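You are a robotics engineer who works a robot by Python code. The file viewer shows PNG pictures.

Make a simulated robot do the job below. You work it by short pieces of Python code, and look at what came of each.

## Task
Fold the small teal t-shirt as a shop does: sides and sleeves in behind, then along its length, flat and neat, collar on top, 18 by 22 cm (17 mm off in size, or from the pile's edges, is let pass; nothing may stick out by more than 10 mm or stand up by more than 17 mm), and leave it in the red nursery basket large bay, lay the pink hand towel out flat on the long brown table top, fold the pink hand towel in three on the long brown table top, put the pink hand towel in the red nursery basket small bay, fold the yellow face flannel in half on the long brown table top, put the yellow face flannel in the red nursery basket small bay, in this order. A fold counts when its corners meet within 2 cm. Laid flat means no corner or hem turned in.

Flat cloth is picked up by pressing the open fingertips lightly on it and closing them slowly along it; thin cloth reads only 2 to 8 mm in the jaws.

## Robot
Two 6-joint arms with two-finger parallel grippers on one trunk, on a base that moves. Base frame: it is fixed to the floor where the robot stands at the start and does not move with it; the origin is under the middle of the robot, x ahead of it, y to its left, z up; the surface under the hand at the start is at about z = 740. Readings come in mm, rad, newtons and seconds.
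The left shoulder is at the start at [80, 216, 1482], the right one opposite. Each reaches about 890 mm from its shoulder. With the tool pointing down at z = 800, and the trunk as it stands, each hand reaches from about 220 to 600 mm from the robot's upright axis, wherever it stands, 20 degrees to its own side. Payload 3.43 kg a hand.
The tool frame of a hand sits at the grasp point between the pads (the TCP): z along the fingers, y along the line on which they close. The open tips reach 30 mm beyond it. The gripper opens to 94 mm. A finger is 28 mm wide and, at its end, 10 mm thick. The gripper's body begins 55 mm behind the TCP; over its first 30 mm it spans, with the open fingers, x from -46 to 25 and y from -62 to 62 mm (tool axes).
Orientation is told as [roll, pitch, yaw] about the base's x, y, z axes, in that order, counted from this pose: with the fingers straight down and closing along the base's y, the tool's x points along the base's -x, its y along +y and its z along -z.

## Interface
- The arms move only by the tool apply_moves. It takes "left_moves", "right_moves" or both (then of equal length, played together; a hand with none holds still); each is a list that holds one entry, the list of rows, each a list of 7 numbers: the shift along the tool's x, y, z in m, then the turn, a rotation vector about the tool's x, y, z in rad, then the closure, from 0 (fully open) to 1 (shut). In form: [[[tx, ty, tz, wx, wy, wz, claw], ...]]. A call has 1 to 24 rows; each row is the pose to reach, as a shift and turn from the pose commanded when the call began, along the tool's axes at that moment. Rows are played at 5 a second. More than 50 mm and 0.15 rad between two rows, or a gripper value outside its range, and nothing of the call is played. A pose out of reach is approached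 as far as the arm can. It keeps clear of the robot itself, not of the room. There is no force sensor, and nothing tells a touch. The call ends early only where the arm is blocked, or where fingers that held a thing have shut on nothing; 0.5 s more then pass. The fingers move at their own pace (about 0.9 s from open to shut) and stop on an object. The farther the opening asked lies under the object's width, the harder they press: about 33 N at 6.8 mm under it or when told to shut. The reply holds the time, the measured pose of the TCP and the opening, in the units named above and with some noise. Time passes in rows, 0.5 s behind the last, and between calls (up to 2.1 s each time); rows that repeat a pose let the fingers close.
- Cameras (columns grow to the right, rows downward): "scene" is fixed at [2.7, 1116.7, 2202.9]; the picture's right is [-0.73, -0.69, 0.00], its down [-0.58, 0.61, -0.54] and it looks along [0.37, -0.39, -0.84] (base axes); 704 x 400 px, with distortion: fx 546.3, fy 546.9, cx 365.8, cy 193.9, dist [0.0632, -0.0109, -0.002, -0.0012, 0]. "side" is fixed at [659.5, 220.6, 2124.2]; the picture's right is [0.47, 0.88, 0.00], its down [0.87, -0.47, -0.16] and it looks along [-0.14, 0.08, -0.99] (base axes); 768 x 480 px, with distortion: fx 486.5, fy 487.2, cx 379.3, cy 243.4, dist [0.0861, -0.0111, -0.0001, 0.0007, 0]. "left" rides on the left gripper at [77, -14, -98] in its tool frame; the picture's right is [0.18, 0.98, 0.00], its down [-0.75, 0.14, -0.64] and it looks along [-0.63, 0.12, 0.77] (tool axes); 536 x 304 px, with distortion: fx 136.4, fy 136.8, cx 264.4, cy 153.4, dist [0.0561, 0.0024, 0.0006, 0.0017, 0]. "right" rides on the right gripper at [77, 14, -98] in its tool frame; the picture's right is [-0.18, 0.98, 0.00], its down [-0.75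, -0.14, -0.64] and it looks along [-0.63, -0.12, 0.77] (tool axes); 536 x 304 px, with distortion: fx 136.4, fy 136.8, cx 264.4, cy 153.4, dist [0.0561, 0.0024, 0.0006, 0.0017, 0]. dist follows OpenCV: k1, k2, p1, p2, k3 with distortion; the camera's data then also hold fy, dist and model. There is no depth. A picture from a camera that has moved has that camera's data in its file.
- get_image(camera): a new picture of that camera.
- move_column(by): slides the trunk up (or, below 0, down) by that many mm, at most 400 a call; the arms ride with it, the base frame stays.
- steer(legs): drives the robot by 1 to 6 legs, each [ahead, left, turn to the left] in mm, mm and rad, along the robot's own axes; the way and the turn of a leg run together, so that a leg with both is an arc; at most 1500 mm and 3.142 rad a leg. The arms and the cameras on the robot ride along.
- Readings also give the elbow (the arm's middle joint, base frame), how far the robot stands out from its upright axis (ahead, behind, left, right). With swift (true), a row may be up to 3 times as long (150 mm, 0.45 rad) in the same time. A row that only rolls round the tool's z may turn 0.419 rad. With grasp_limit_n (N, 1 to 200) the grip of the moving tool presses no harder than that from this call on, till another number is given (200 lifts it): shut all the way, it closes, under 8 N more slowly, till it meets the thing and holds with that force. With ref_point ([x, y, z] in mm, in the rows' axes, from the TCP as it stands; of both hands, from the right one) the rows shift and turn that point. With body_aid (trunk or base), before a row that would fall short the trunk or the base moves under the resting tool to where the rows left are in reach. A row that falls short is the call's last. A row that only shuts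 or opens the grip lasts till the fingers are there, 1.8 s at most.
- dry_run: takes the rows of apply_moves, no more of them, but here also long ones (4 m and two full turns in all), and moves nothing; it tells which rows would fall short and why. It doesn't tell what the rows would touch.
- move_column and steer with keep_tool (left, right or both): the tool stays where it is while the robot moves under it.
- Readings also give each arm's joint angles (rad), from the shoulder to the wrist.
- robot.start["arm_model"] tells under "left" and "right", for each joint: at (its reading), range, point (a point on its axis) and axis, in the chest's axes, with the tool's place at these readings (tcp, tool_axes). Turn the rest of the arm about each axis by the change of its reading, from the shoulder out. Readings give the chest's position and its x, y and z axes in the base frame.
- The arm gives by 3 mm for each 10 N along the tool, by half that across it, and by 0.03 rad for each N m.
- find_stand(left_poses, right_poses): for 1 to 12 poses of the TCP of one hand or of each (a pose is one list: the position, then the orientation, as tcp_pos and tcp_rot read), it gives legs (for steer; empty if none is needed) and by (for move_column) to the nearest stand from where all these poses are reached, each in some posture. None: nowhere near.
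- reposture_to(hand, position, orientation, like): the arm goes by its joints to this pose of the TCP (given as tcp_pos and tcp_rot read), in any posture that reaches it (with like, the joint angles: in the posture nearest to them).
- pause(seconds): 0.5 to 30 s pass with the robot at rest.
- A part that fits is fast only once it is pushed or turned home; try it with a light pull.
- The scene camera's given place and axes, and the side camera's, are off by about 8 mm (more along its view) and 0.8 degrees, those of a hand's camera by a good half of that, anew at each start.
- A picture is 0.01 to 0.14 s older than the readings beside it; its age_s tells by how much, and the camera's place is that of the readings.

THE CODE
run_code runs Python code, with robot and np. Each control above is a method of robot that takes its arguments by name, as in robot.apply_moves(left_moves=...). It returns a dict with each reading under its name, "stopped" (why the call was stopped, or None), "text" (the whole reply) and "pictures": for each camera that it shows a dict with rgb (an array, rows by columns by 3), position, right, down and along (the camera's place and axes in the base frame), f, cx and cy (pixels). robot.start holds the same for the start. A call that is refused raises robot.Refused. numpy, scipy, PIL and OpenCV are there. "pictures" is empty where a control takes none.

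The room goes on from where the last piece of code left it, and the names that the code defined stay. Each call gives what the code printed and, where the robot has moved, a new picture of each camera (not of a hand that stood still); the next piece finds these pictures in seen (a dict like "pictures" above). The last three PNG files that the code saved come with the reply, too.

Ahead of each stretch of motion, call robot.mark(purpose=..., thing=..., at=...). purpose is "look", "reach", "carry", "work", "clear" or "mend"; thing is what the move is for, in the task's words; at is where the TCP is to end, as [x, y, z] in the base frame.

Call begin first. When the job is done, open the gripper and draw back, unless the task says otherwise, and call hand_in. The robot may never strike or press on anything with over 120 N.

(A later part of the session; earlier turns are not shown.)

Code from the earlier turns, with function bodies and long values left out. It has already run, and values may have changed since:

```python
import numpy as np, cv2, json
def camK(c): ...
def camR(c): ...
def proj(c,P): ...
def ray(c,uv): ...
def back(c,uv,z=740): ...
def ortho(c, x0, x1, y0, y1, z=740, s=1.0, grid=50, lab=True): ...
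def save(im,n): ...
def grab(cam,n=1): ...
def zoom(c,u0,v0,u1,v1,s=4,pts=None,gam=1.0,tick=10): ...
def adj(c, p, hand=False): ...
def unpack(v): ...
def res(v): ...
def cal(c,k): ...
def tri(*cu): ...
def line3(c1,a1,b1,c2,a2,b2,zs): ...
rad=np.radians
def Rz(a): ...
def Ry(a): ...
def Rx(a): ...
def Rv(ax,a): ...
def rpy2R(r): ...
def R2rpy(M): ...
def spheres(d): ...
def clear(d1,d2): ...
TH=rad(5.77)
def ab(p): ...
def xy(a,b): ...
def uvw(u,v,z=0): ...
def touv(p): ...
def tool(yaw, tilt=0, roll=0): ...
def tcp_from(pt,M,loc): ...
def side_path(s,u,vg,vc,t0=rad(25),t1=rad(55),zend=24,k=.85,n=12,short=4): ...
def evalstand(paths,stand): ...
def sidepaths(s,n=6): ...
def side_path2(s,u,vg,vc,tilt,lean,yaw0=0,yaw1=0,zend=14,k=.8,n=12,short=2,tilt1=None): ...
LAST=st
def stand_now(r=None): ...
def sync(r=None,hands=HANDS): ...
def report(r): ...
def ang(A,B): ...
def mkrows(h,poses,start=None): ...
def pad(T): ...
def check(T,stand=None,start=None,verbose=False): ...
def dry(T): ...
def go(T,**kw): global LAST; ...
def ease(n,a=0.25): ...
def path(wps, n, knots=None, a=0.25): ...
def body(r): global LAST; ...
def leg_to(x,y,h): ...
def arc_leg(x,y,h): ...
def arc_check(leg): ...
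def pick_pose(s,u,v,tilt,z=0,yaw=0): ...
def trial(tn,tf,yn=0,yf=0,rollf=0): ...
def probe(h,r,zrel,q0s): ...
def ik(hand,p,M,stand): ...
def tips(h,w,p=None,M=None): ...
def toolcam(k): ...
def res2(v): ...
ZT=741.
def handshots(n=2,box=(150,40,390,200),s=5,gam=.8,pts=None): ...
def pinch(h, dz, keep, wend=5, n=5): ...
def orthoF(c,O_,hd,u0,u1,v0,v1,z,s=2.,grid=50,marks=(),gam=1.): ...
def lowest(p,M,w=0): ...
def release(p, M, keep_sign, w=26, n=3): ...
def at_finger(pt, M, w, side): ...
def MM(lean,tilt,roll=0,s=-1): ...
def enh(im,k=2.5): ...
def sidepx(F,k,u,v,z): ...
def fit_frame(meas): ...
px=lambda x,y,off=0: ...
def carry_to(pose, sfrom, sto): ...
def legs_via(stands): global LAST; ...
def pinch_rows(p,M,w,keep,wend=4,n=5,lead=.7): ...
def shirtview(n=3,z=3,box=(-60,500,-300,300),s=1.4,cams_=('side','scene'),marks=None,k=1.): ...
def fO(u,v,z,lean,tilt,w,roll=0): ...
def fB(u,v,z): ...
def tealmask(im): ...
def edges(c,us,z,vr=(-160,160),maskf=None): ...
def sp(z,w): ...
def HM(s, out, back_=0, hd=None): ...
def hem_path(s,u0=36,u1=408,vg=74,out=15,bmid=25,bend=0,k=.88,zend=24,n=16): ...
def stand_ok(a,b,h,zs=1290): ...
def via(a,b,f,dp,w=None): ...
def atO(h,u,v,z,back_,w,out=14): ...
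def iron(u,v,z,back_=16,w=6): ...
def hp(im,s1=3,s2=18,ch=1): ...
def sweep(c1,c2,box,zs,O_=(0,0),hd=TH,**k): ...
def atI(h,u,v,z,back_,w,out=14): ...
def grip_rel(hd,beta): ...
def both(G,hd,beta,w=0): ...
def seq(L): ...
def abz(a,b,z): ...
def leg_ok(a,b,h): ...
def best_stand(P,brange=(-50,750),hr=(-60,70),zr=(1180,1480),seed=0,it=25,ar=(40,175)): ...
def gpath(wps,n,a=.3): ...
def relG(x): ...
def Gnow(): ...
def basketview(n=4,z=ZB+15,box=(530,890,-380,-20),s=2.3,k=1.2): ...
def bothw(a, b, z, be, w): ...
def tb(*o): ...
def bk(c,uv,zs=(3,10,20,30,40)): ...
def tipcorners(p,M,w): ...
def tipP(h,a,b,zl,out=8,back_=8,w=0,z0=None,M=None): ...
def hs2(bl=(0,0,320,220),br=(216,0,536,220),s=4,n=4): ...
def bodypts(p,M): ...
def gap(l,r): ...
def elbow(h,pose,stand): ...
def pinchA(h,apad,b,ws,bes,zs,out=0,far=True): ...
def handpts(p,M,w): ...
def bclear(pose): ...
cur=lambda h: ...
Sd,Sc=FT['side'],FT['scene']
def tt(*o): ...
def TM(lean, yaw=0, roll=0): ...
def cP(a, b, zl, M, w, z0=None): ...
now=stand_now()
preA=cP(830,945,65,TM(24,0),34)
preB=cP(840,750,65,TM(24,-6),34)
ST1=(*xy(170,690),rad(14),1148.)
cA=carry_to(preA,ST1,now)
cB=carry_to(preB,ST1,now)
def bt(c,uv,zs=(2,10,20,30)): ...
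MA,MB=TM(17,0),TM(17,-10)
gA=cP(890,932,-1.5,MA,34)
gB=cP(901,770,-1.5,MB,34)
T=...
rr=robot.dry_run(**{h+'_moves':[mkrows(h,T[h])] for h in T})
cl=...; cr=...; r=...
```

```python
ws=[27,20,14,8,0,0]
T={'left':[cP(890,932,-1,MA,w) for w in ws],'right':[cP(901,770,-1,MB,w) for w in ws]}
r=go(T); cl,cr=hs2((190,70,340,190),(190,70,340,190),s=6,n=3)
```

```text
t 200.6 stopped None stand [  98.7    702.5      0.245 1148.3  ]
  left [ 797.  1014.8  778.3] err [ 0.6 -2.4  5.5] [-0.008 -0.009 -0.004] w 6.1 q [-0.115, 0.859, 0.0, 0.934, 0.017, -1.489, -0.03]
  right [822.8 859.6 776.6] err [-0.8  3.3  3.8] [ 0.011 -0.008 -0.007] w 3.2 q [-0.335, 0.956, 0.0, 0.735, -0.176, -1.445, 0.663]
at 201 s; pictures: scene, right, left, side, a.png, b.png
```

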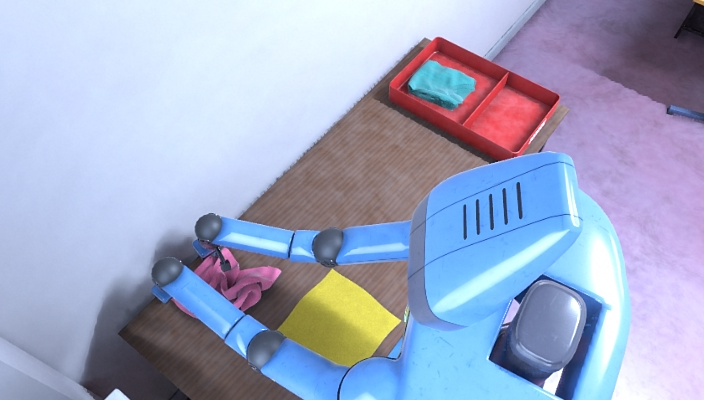

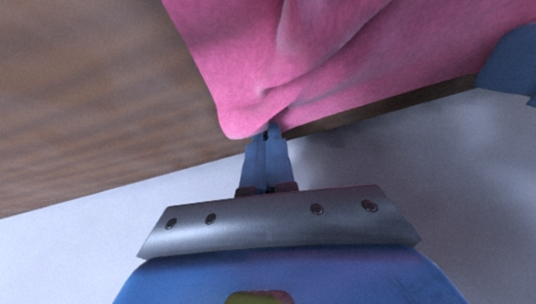

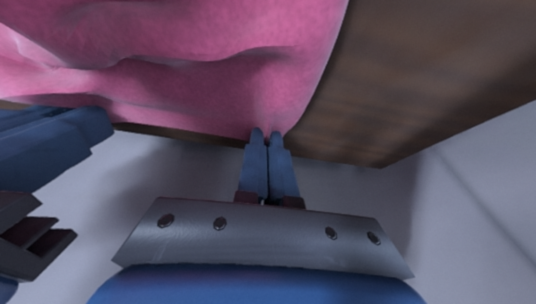

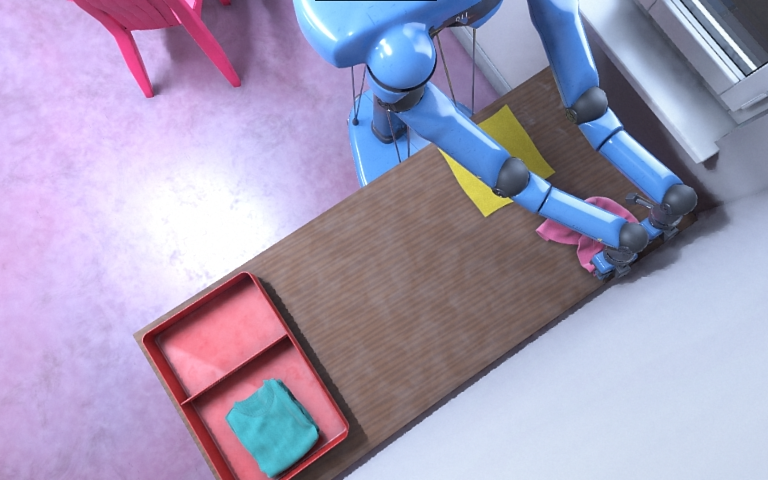

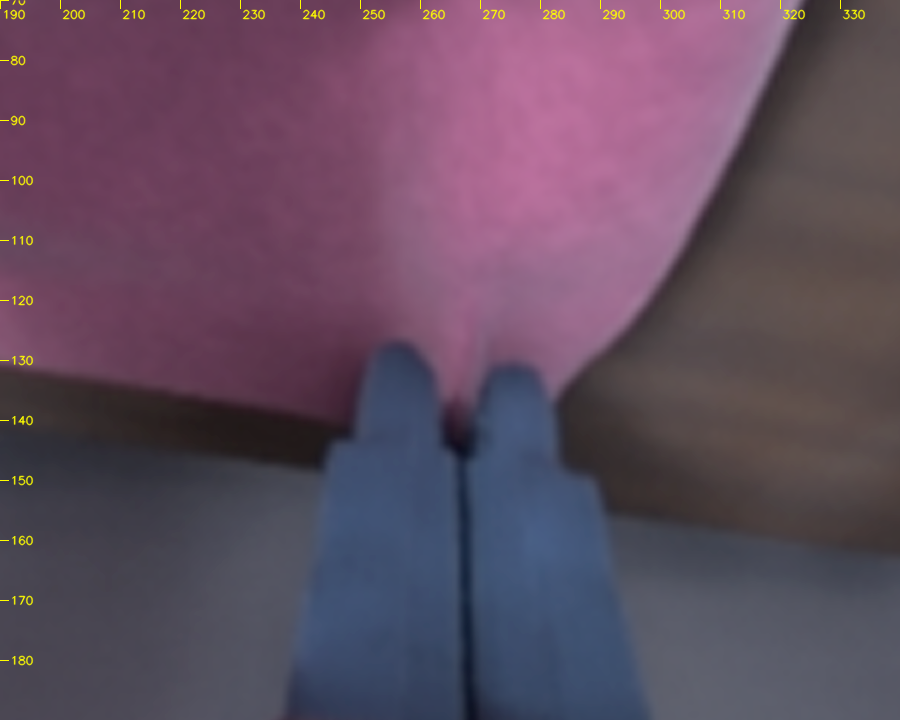

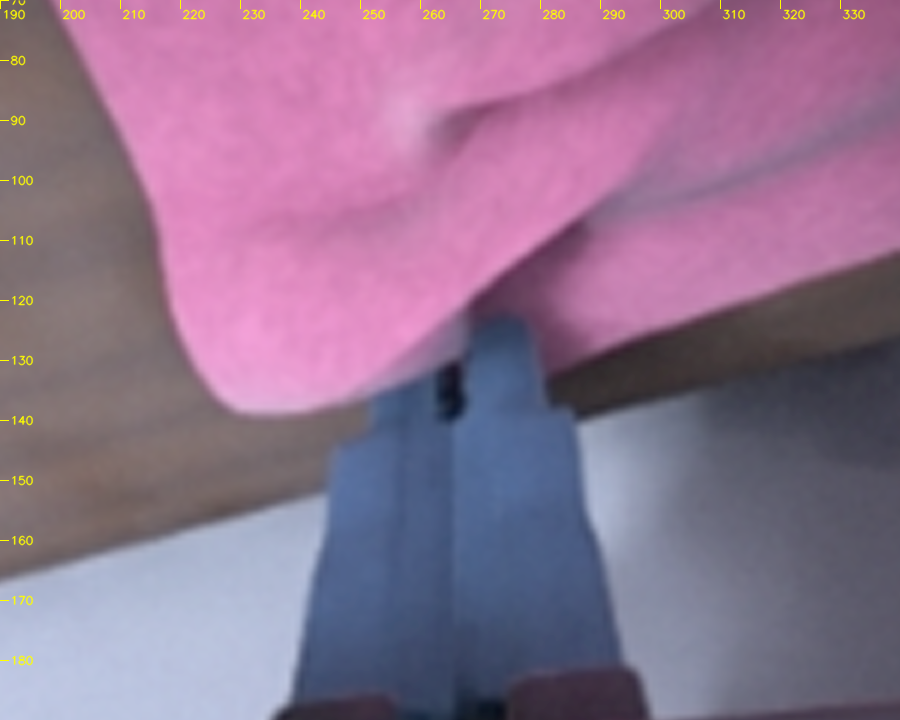

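```python
def pp(a,b,z,M,w=0,loc=(14,0,30.)): return (abz(a,b,ZT+z)-M@np.array(loc),M,w)
def pt_of(pose,loc=(14,0,30.)):
    q=pose[0]+pose[1]@np.array(loc); return np.r_[ab(q),q[2]-ZT]
wl=[cur('left'),pp(884,928,25,TM(20,0,2)),pp(835,922,150,TM(38,0,6)),pp(790,915,320,TM(58,0,8))]
wr=[cur('right'),pp(893,775,25,TM(20,-7,-2)),pp(838,772,150,TM(38,0,-6)),pp(790,765,320,TM(58,0,-8))]
kn=[0,.1,.5,1]
T={'left':path(wl,14,kn),'right':path(wr,14,kn)}
check(T); print([gap(l,r) for l,r in zip(T['left'],T['right'])],[round(float(np.linalg.norm(pt_of(l)-pt_of(r)))) for l,r in zip(T['left'],T['right'])])
rr=robot.dry_run(**{h+'_moves':[mkrows(h,T[h])] for h in T}); print(rr['text'])
if 'every row' in rr['text']:
    robot.mark(purpose='work',thing='pink hand towel',at=[float(x) for x in wl[-1][0]])
    r=go(T)
```

```text
rows 14 margin {'left': 0.14, 'right': 0.14} clear 14 step 30.3 0.07
[30, 31, 31, 32, 35, 37, 39, 39, 39, 39, 38, 38, 37, 37] [159, 154, 151, 150, 150, 150, 150, 150, 150, 150, 150, 150, 150, 150]
every row is in reach
t 203.8 stopped None stand [ 100.2    703.2      0.245 1148.2  ]
  left [ 675.5  992.1 1088.3] err [-0.2  0.3 -0.2] [ 0.001  0.002 -0.004] w 5.8 q [-0.091, 0.712, 0.0, 2.176, 0.127, -1.876, 0.126]
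  right [ 691.3  836.4 1088.3] err [-0.2  1.5 -0.2] [-0.004  0.004 -0.005] w 3.1 q [-0.543, 0.749, 0.0, 2.065, -0.529, -1.85, 0.354]
at 204 s; pictures: scene, right, left, side
```

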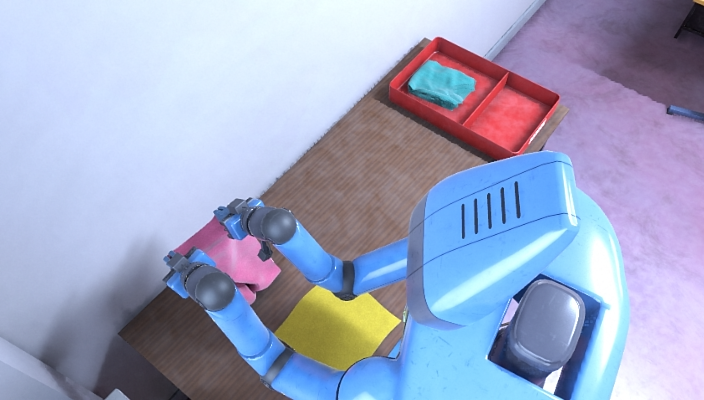

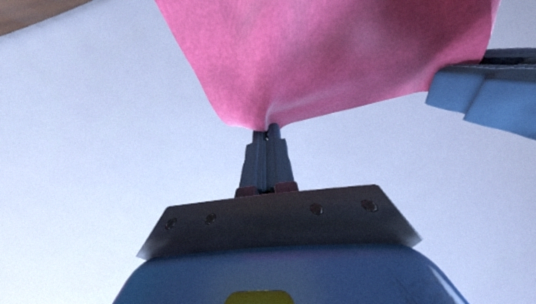

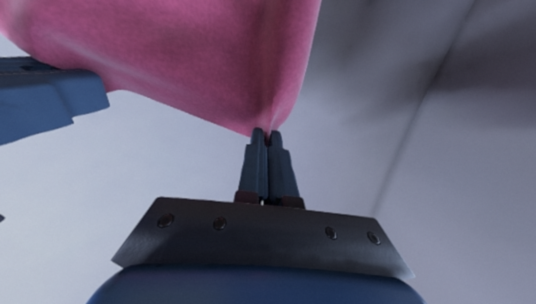

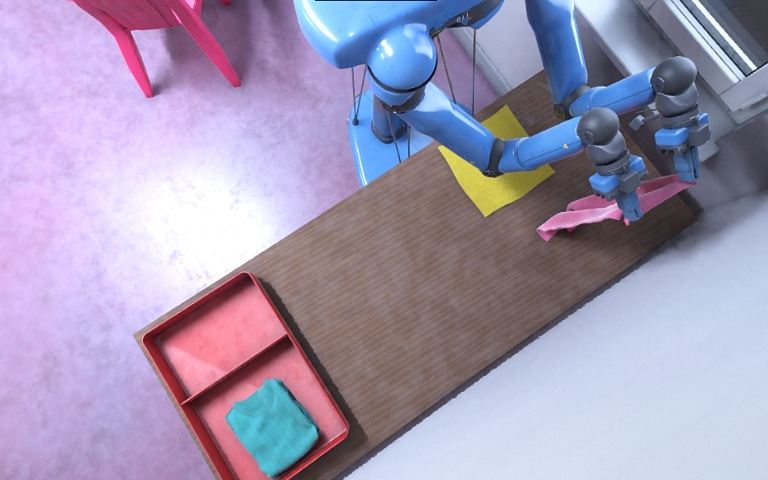

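```python
body(robot.move_column(by=150))
F={k:cal(grab(k,4),k) for k in('side','scene')}
save(zoom(F['side'],540,100,768,280,4),'a.png'); save(zoom(F['scene'],120,170,320,330,5),'b.png')
```

```text
t 207.2 stopped None stand [ 100.7    703.1      0.245 1298.4  ]
  left [ 676.4  991.2 1236.9] err [0. 0. 0.] [0. 0. 0.] w 5.8 q [-0.093, 0.71, 0.0, 2.176, 0.124, -1.873, 0.126]
  right [ 691.9  836.2 1237. ] err [0. 0. 0.] [0. 0. 0.] w 3.1 q [-0.543, 0.745, 0.0, 2.065, -0.527, -1.847, 0.354]
[99.5, 701.7, 0.244] [-630.0, 210.0]
at 209 s; pictures: scene, right, left, side, a.png, b.png
```

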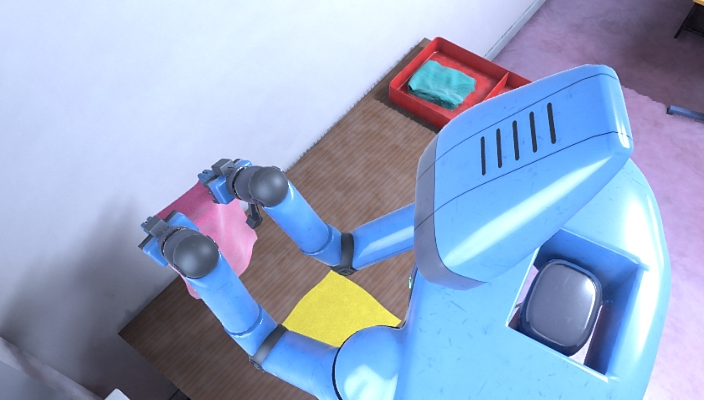

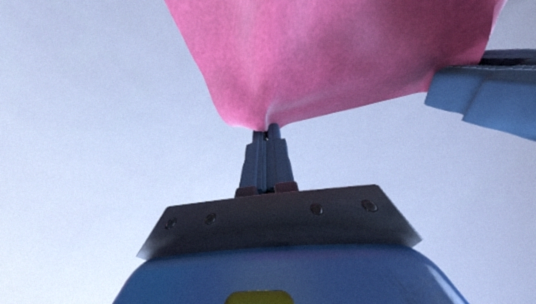

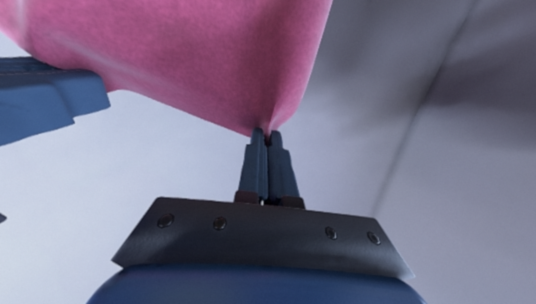

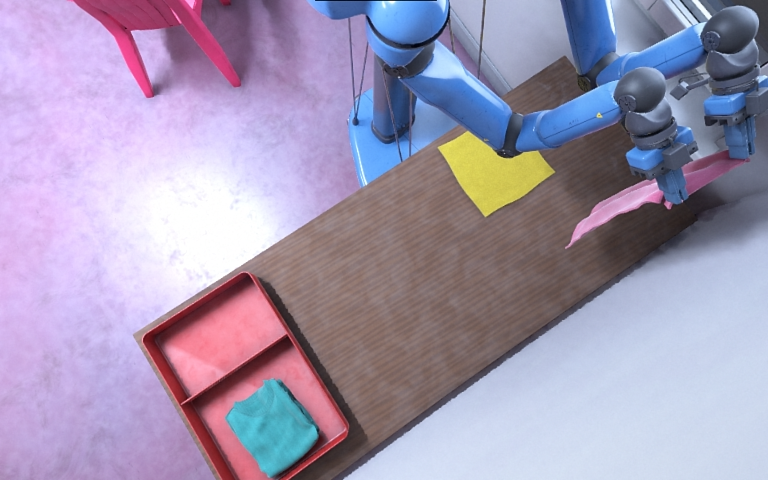

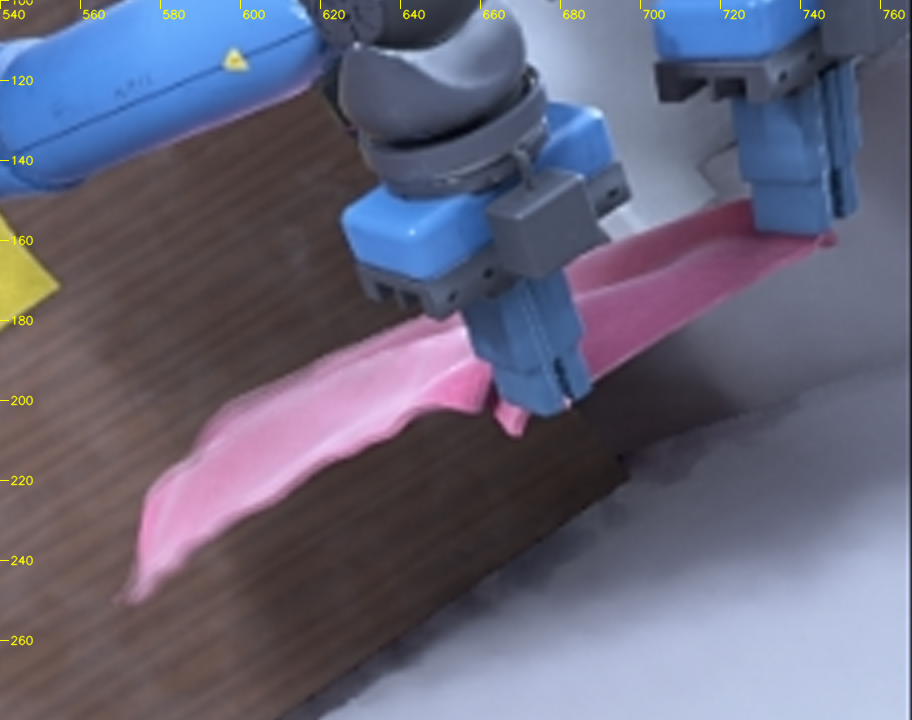

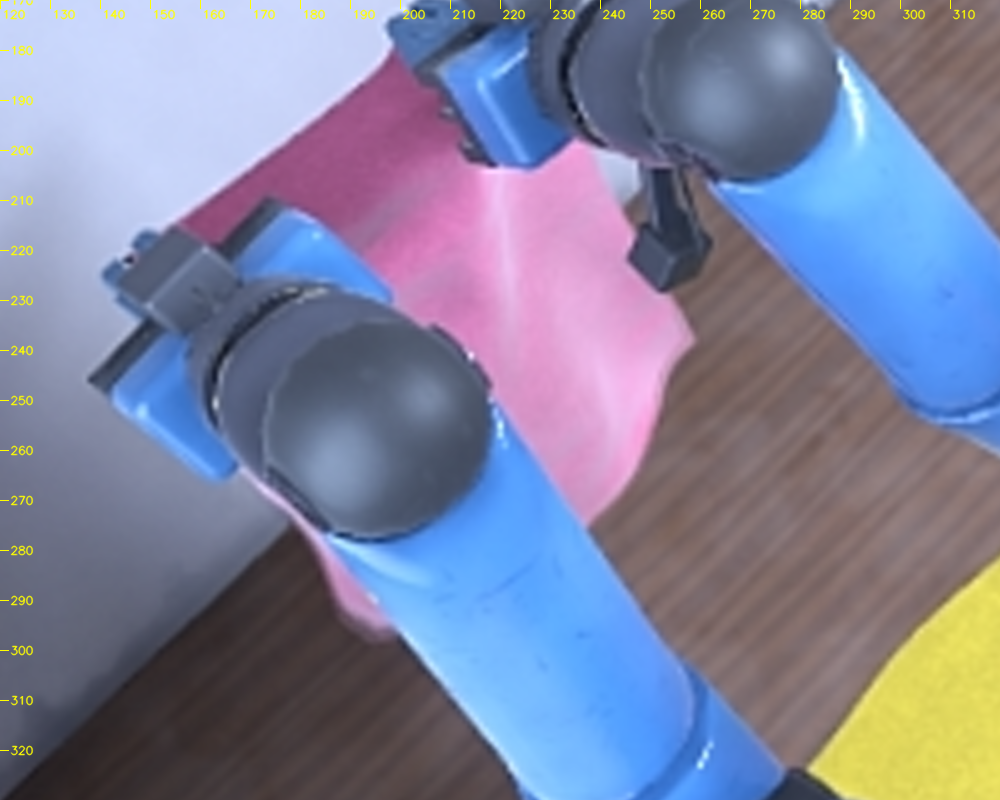

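```python
F={k:cal(grab(k,3),k) for k in('side','scene')}
save(zoom(F['side'],550,170,680,270,7),'a.png'); save(zoom(F['scene'],170,200,290,310,7),'b.png')
print(tt((F['side'],(572.5,250)),(F['scene'],(259,238))))
print(bt(F['scene'],(196,298),(40,70,100,130)))
print(pt_of(cur('left')),pt_of(cur('right')))
```

```text
([793.8, 695.8], 113.1, [4.9, 4.3])
[(40, [[826, 910]]), (70, [[811, 914]]), (100, [[795, 918]]), (130, [[780, 922]])]
[790.573 914.321 468.351] [790.374 766.132 468.409]
at 211 s; pictures: a.png, b.png
```

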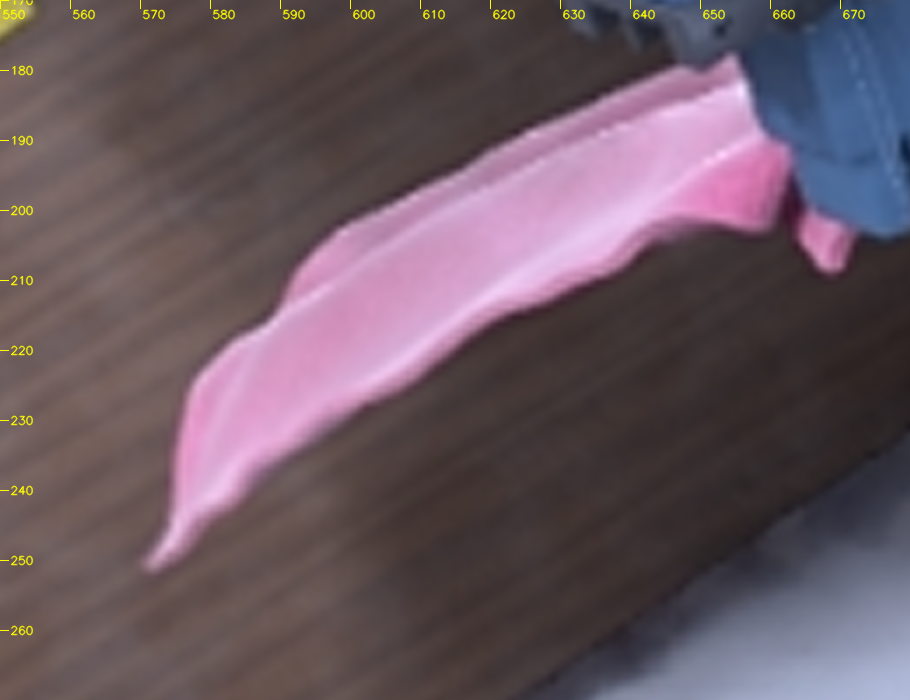

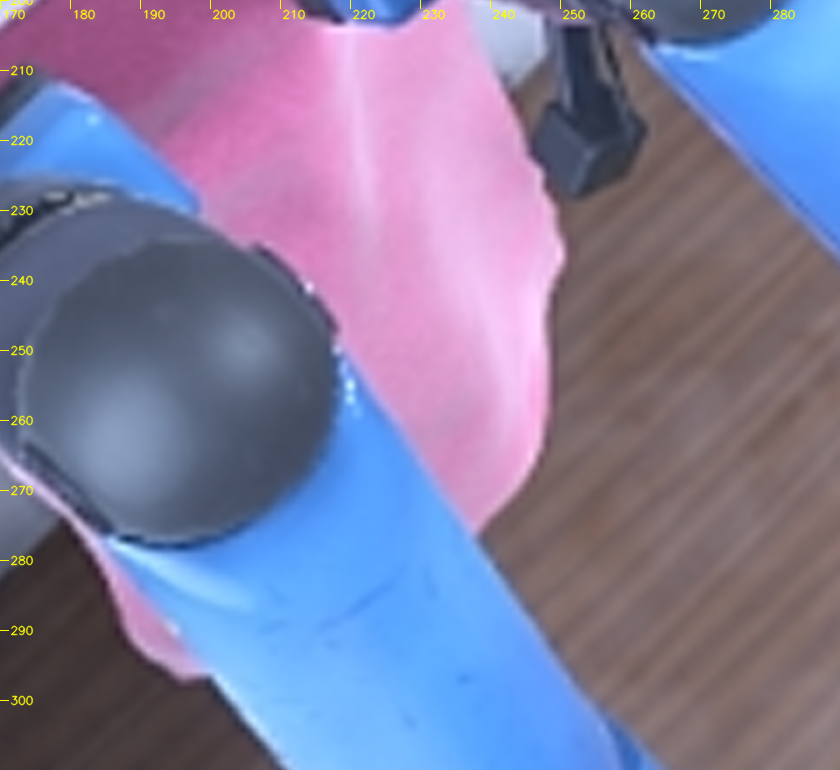

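```python
print(tt((F['side'],(571,251)),(F['scene'],(250,235))))
print('chair legs',ab(back(Sd,(150,97),0)).round(),ab(back(Sd,(238,86),0)).round())
BC=285
def two(a,z,lean,half=74.5,roll=7,w=0,bc=None):
    bc=BC if bc is None else bc
    return pp(a,bc+half,z,TM(lean,0,roll),w),pp(a,bc-half,z,TM(lean,0,-roll),w)
def ev(ps,st_):
    o=[]
    for l,r in ps:
        ql,ml,dl=ik('left',l[0],l[1],st_); qr,mr,dr=ik('right',r[0],r[1],st_); o.append((round(float(min(ml,mr)),2),round(float(clear(dl,dr))),ql.round(2).tolist()))
    return o
for ar in (-90,-50):
    st_=(*xy(ar,BC),TH,1298.)
    print(ar,*ev([two(410,468,58),two(410,390,58),two(520,290,45),two(620,200,35)],st_),sep='\n')
for ar,zs_ in ((150,1298),(120,1298),(120,1250)):
    st_=(*xy(ar,BC),TH,zs_)
    print(ar,zs_,stand_ok(ar,BC,TH,zs_),*ev([two(620,200,35),two(815,0,17,roll=0),two(815,0,8,roll=0),two(465,0,17,roll=0),two(690,10,-15,roll=0),two(690,10,-30,roll=0),two(590,10,45,roll=0)],st_),sep='\n')
```

```text
([806.0, 699.0], 113.9, [0.9, 0.8])
chair legs [[-751. -104.]] [[-585.  254.]]
-90
(-0.17, 22, [-0.5, 0.62, 2.58, -0.44, -2.18, 0.12])
(-0.02, 22, [-0.5, 0.32, 2.58, -0.38, -1.91, 0.25])
(0.3, 26, [-0.31, 0.38, 2.1, -0.13, -1.7, 0.29])
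(0.53, 28, [-0.23, 0.57, 1.52, -0.03, -1.47, 0.26])
-50
(-0.26, 22, [-0.58, 0.62, 2.68, -0.57, -2.27, 0.04])
(-0.13, 22, [-0.58, 0.28, 2.69, -0.47, -1.97, 0.23])
(0.25, 26, [-0.34, 0.31, 2.23, -0.16, -1.76, 0.3])
(0.46, 28, [-0.24, 0.47, 1.7, -0.04, -1.55, 0.27])
150
1298
47.44117647058823
(0.21, 28, [-0.41, 0.02, 2.36, -0.14, -1.77, 0.38])
(0.25, 3, [-0.26, 0.59, 0.95, -0.08, -1.25, 0.27])
(0.06, 3, [-0.24, 0.75, 0.67, -0.04, -1.29, 0.25])
(0.41, 3, [-0.66, -0.35, 2.12, -0.18, -1.53, 0.65])
(0.21, 3, [-0.26, 0.61, 0.93, 0.07, -1.79, 0.26])
(-0.16, 3, [-0.23, 0.94, 0.23, 0.12, -1.68, 0.22])
(0.46, 3, [-0.61, -0.3, 1.94, -0.49, -1.01, 0.73])
120
1298
77.44117647058823
(0.26, 28, [-0.37, 0.09, 2.27, -0.12, -1.75, 0.35])
(0.08, 3, [-0.25, 0.73, 0.7, -0.08, -1.14, 0.27])
(-0.11, 3, [-0.23, 0.98, 0.23, -0.04, -1.07, 0.25])
(0.47, 3, [-0.59, -0.28, 2.06, -0.16, -1.53, 0.58])
(0.07, 3, [-0.24, 0.75, 0.68, 0.06, -1.68, 0.24])
(-0.33, 3, [-0.22, 0.96, 0.23, 0.11, -1.7, 0.21])
(0.53, 3, [-0.54, -0.23, 1.89, -0.45, -1.0, 0.66])
120
1250
83.12068965517244
(0.09, 28, [-0.37, 0.19, 2.33, -0.12, -1.91, 0.33])
(0.23, 3, [-0.25, 0.69, 0.92, -0.07, -1.33, 0.25])
(0.03, 3, [-0.23, 0.87, 0.6, -0.03, -1.33, 0.24])
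(0.32, 3, [-0.59, -0.26, 2.2, -0.16, -1.69, 0.55])
(0.14, 3, [-0.24, 0.71, 0.91, 0.07, -1.87, 0.26])
(-0.19, 3, [-0.22, 1.02, 0.23, 0.11, -1.76, 0.22])
(0.53, 3, [-0.54, -0.22, 2.03, -0.41, -1.13, 0.59])
at 211 s; pictures: none, as the robot has not moved
```

```python
print({k:v for k,v in LAST.items() if 'stand' in k or 'out' in k})
STa=(*xy(-140,BC),TH,1298.4); now=stand_now()
p0=two(402,440,64); q0=[carry_to(p,STa,now) for p in p0]
print([pt_of(q).round() for q in q0],ev([p0],STa))
T={'left':path([cur('left'),q0[0]],7),'right':path([cur('right'),q0[1]],7)}
check(T); print([round(float(np.linalg.norm(pt_of(l)-pt_of(r)))) for l,r in zip(T['left'],T['right'])])
legs,trace=legs_via([STa[:3]])
print([pt_of(carry_to(q0[0],now,t_))[:2].round().tolist() for t_ in trace[::4]])
rr=robot.dry_run(**{h+'_moves':[mkrows(h,T[h])] for h in T}); print(rr['text'])
if 'every row' in rr['text']:
    robot.mark(purpose='carry',thing='pink hand towel',at=[float(x) for x in p0[0][0]])
    r=go(T)
    if not r['stopped']:
        legs,trace=legs_via([STa[:3]]); body(robot.steer(legs=legs))
        print(ab(np.array(stand_now()[:2])),pt_of(cur('left')),pt_of(cur('right')))
```

```text
{'stands out': [660.0, 400.0, 360.0, 380.0]}
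[array([697., 841., 440.]), array([718., 693., 440.])] [(0.06, 20, [-0.46, 0.46, 2.5, -0.37, -1.85, 0.21])]
rows 7 margin {'left': 0.06, 'right': 0.06} clear 20 step 21.0 0.032
[148, 148, 148, 148, 148, 149, 149]
legs [[-339.46, -381.33, -0.14]] cord clearance 49 a range -140.0 157.0
[[684.0, 816.0], [629.0, 717.0], [573.0, 619.0], [513.0, 523.0], [451.0, 429.0]]
every row is in reach
t 213.0 stopped None stand [ 100.4    702.9      0.245 1298.4  ]
  left [ 586.7  905.2 1208.1] err [-0.8  0.5  1.6] [-0.005  0.001 -0.003] w 5.8 q [-0.454, 0.464, 0.0, 2.506, -0.365, -1.864, 0.208]
  right [ 625.   753.5 1206.3] err [-0.2 -0.6 -0.2] [ 0.008 -0.003  0.005] w 3.1 q [-0.456, 0.454, 0.0, 2.506, -0.365, -1.848, 0.213]
legs [[-339.13, -381.18, -0.14]] cord clearance 50 a range -140.0 156.0
t 217.2 stopped None stand [-169.    265.      0.09 1298.4 ]
  left [ 343.2  389.8 1208.2] err [0. 0. 0.] [0. 0. 0.] w 5.8 q [-0.457, 0.466, 0.0, 2.505, -0.37, -1.862, 0.209]
  right [ 357.6  234.9 1207.1] err [0. 0. 0.] [0. 0. 0.] w 3.1 q [-0.456, 0.457, 0.0, 2.505, -0.363, -1.848, 0.213]
[-168.1, 269.0, 0.089] [-630.0, 210.0]
[-141.502  280.648] [401.409 349.882 441.641] [400.37  200.964 440.68 ]
at 217 s; pictures: scene, right, left, side
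```

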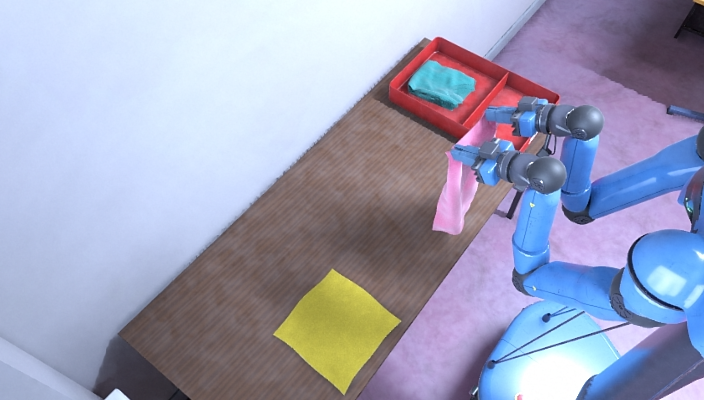

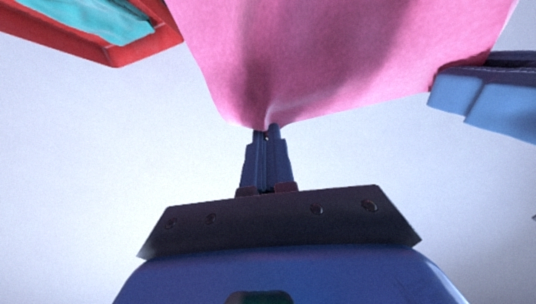

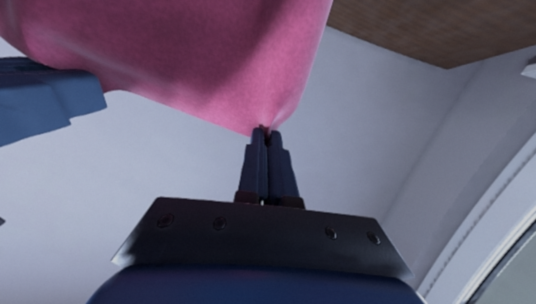

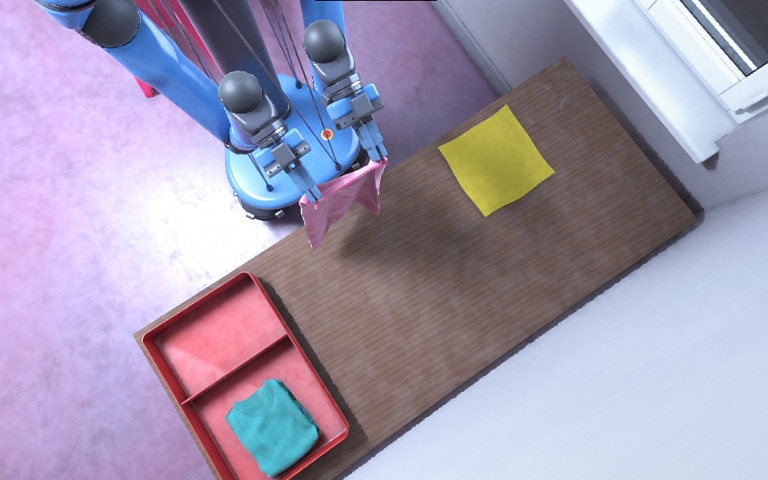

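```python
F={k:cal(grab(k,1),k) for k in('side','scene')}
for i in range(3): F={k:cal(grab(k,1),k) for k in('side','scene')}; print(F['side']['t'])
save(zoom(F['side'],280,140,410,265,7),'a.png'); save(zoom(F['scene'],410,100,530,250,6),'b.png')
```

```text
None
None
None
at 221 s; pictures: a.png, b.png
```

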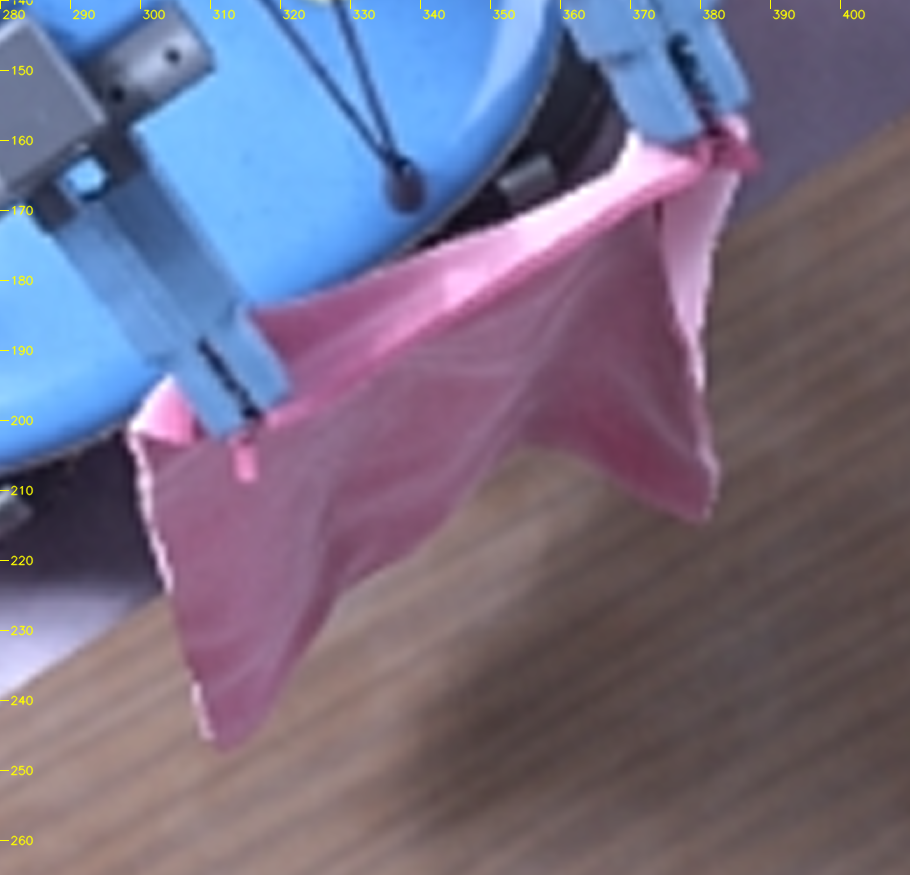

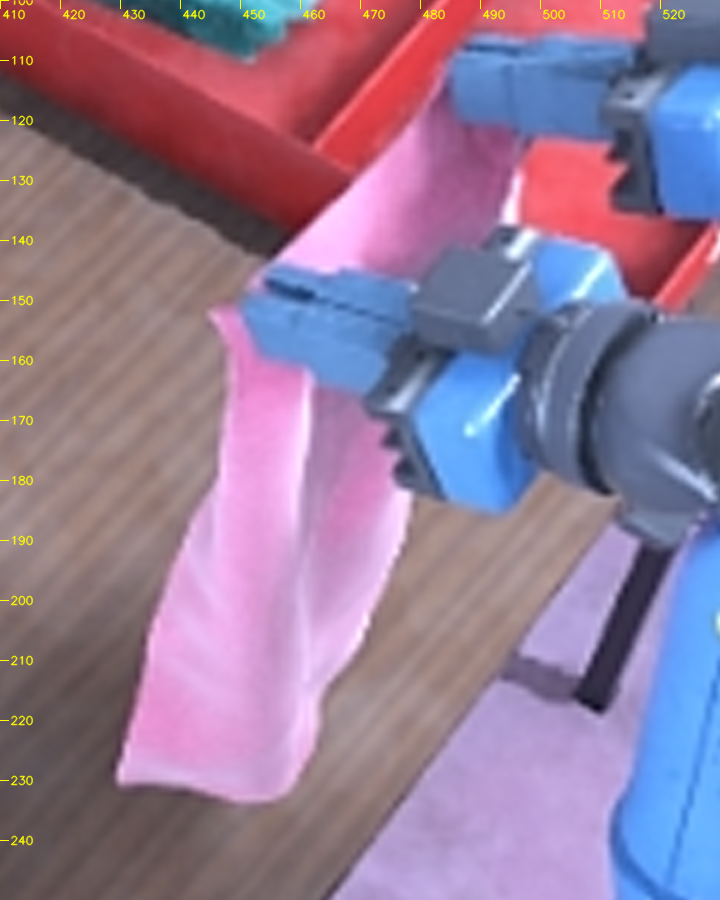

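```python
print(tt((F['side'],(381,214)),(F['scene'],(429.5,230.3))))
for uv in [(381,214),(366,207),(355,203.5),(342,216),(328,226),(314,246),(309,245)]: print(uv,bt(F['side'],uv,(80,)))
BC=278.
def sweep1(keys,n,kn=None,half=75.5):
    W_=[two(a,z,le,half=half) for a,z,le in keys]
    return {'left':path([cur('left')]+[w[0] for w in W_],n,kn),'right':path([cur('right')]+[w[1] for w in W_],n,kn)}
T=sweep1([(412,385,61),(470,335,55),(560,262,45),(645,180,35)],14)
check(T); print([pt_of(p).round().tolist() for p in T['left']])
print(robot.dry_run(**{h+'_moves':[mkrows(h,T[h])] for h in T})['text'])
```

```text
([429.9, 347.4], 52.7, [0.1, 0.1])
(381, 214) [(80, [[435, 344]])]
(366, 207) [(80, [[396, 320]])]
(355, 203.5) [(80, [[371, 300]])]
(342, 216) [(80, [[380, 251]])]
(328, 226) [(80, [[382, 204]])]
(314, 246) [(80, [[408, 142]])]
(309, 245) [(80, [[398, 132]])]
rows 14 margin {'left': 0.07, 'right': 0.07} clear 22 step 33.7 0.046
[[402.0, 351.0, 428.0], [406.0, 352.0, 406.0], [414.0, 354.0, 380.0], [435.0, 354.0, 359.0], [462.0, 354.0, 341.0], [486.0, 353.0, 322.0], [510.0, 353.0, 303.0], [534.0, 353.0, 284.0], [557.0, 354.0, 265.0], [580.0, 353.0, 244.0], [602.0, 353.0, 224.0], [622.0, 354.0, 203.0], [637.0, 354.0, 189.0], [645.0, 354.0, 180.0]]
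every row is in reach
at 221 s; pictures: scene, side
```

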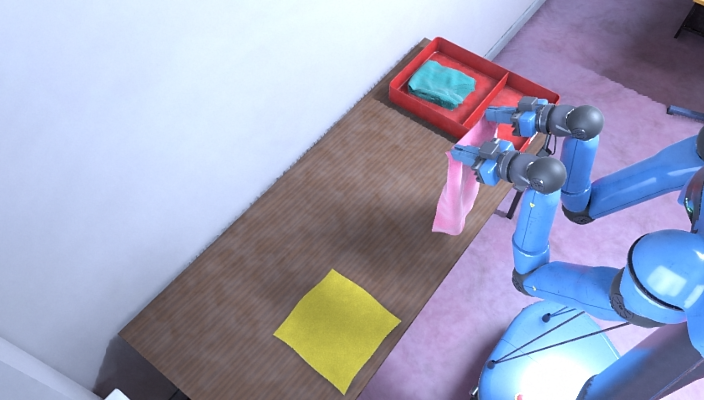

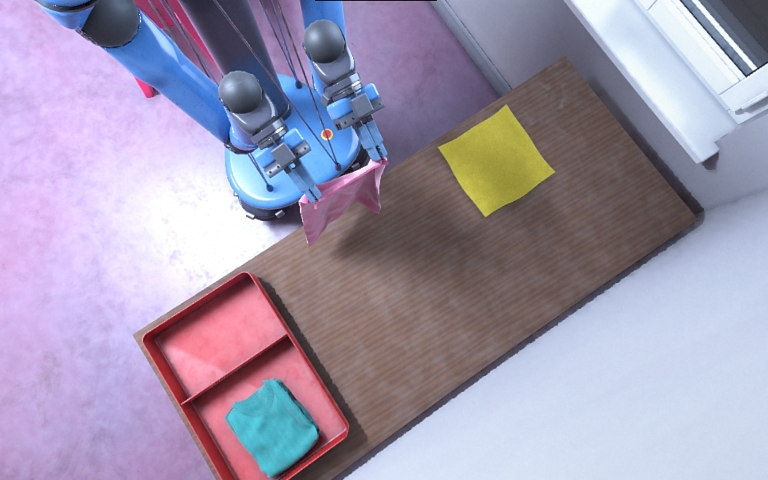

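```python
T=sweep1([(412,395,61),(452,372,57),(505,343,51),(582,268,43),(660,185,35)],14)
check(T); print([pt_of(p)[[0,2]].round().tolist() for p in T['left']])
rr=robot.dry_run(**{h+'_moves':[mkrows(h,T[h])] for h in T}); print(rr['text'])
if 'every row' in rr['text']:
    robot.mark(purpose='work',thing='pink hand towel',at=[float(x) for x in T['left'][-1][0]])
    r=go(T)
    F={k:cal(grab(k,2),k) for k in('side','scene')}
    save(zoom(F['side'],290,150,470,330,5),'a.png'); save(zoom(F['scene'],330,110,510,270,5),'b.png')
```

```text
rows 14 margin {'left': 0.07, 'right': 0.07} clear 22 step 34.3 0.053
[[402.0, 427.0], [407.0, 405.0], [423.0, 385.0], [453.0, 371.0], [481.0, 357.0], [507.0, 342.0], [531.0, 322.0], [553.0, 299.0], [574.0, 276.0], [596.0, 254.0], [617.0, 232.0], [638.0, 210.0], [652.0, 194.0], [660.0, 185.0]]
every row is in reach
t 224.5 stopped None stand [-168.    266.      0.09 1298.4 ]
  left [615.6 422.5 957.9] err [ 0.6  1.1 -0.5] [-0.002  0.003  0.   ] w 5.8 q [-0.183, 0.824, 0.0, 1.007, -0.012, -1.211, 0.234]
  right [632.  264.6 957.4] err [ 1.   1.3 -1. ] [ 0.003  0.006 -0.003] w 3.1 q [-0.197, 0.841, 0.0, 0.972, -0.009, -1.196, 0.23]
at 225 s; pictures: scene, right, left, side, a.png, b.png
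```

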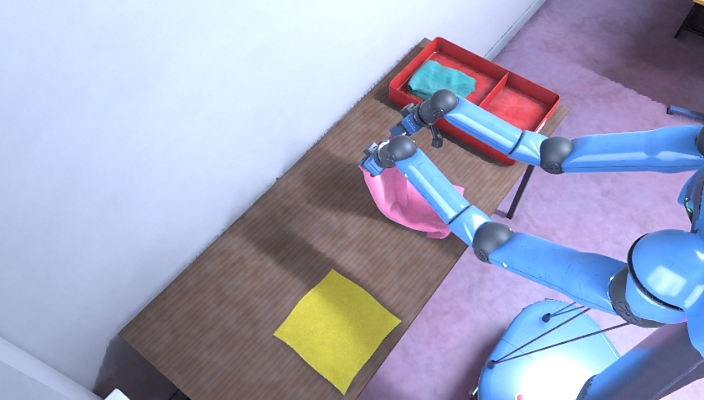

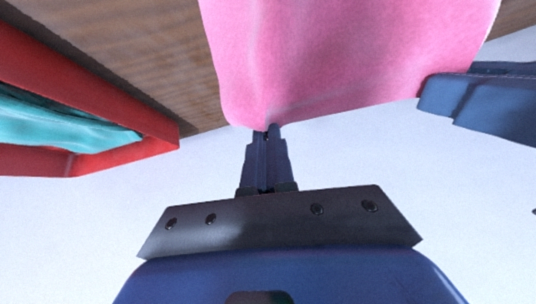

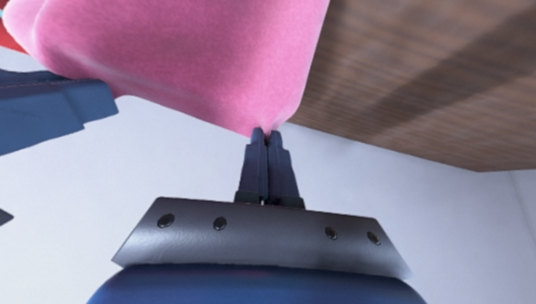

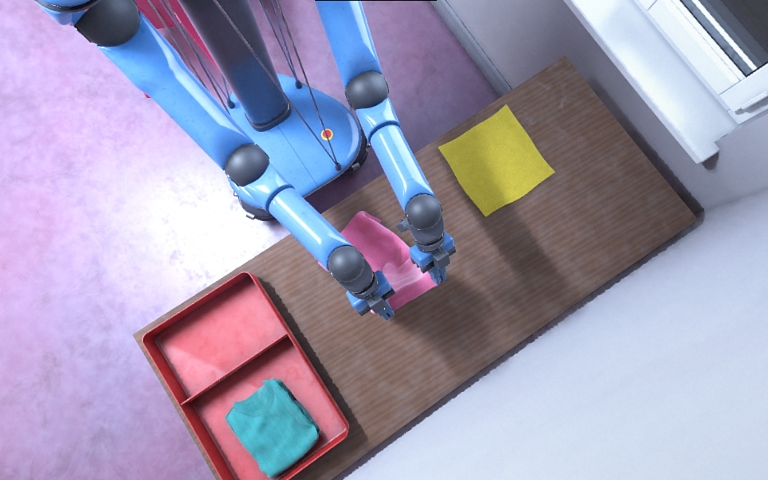

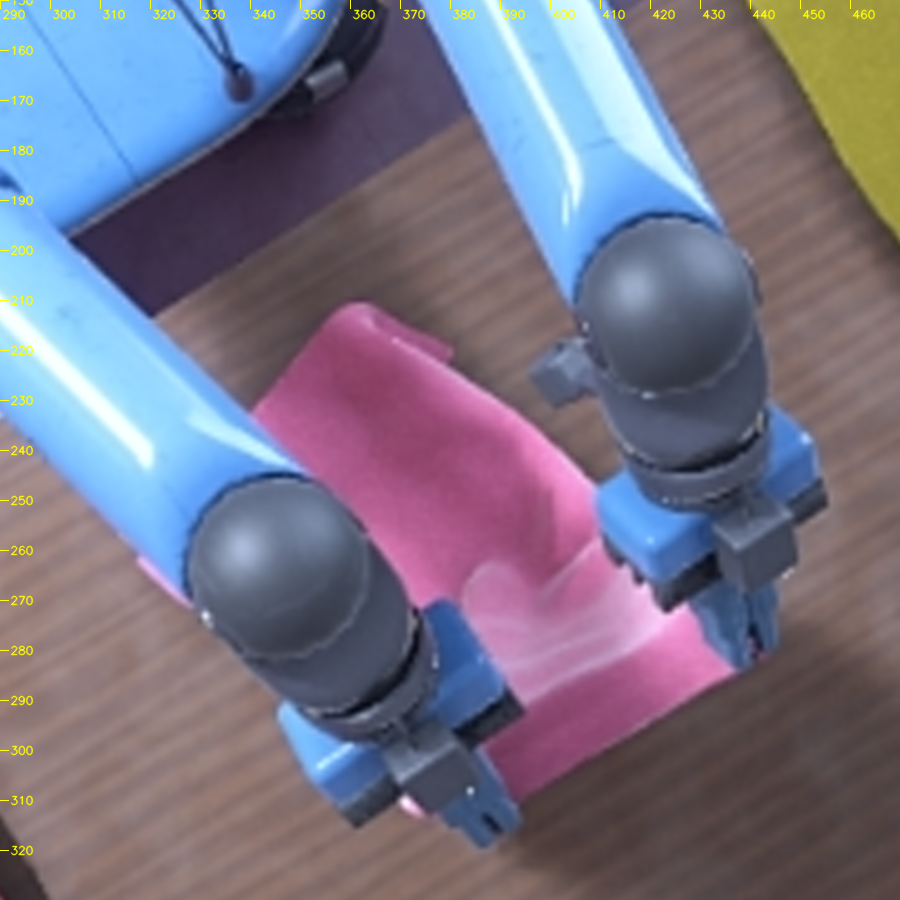

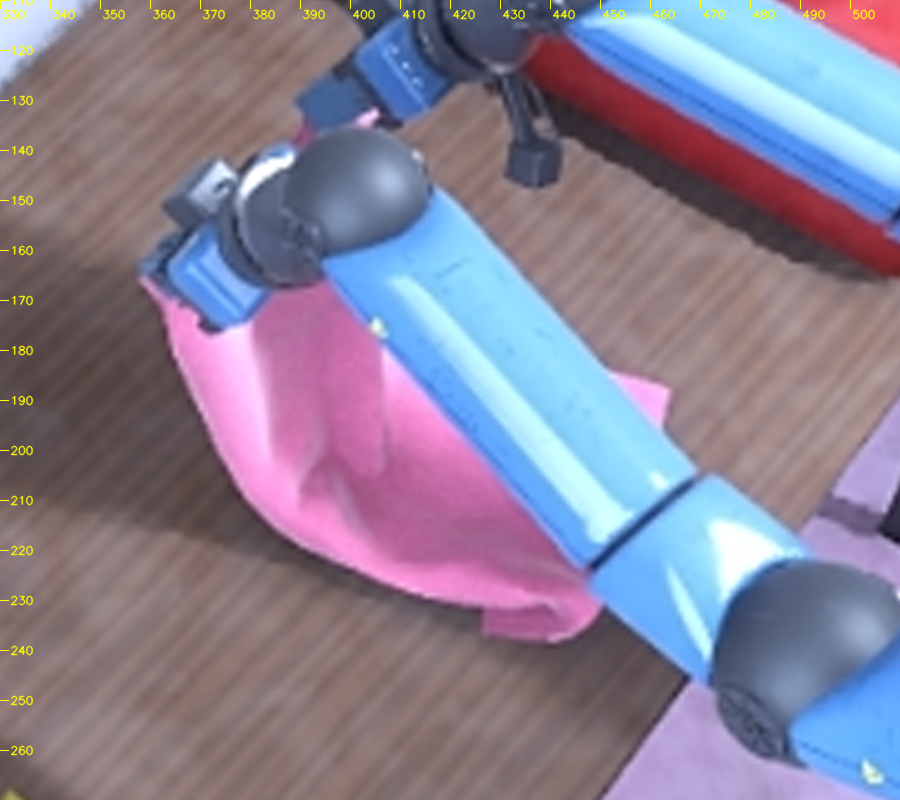

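```python
F={k:cal(grab(k,4),k) for k in('side','scene')}
save(np.hstack([orthoF(F[k],(0,0),TH,320,700,80,440,ZT+3,s=2,gam=1.1) for k in F]),'c.png')
print(tt((F['side'],(380.5,221)),(F['scene'],(426.5,237))),tt((F['side'],(317,262)),(F['scene'],(464,187.5))))
```

```text
([436.6, 342.7], -2.3, [0.0, 0.0]) ([437.8, 124.3], 10.5, [0.4, 0.4])
at 225 s; pictures: c.png
```

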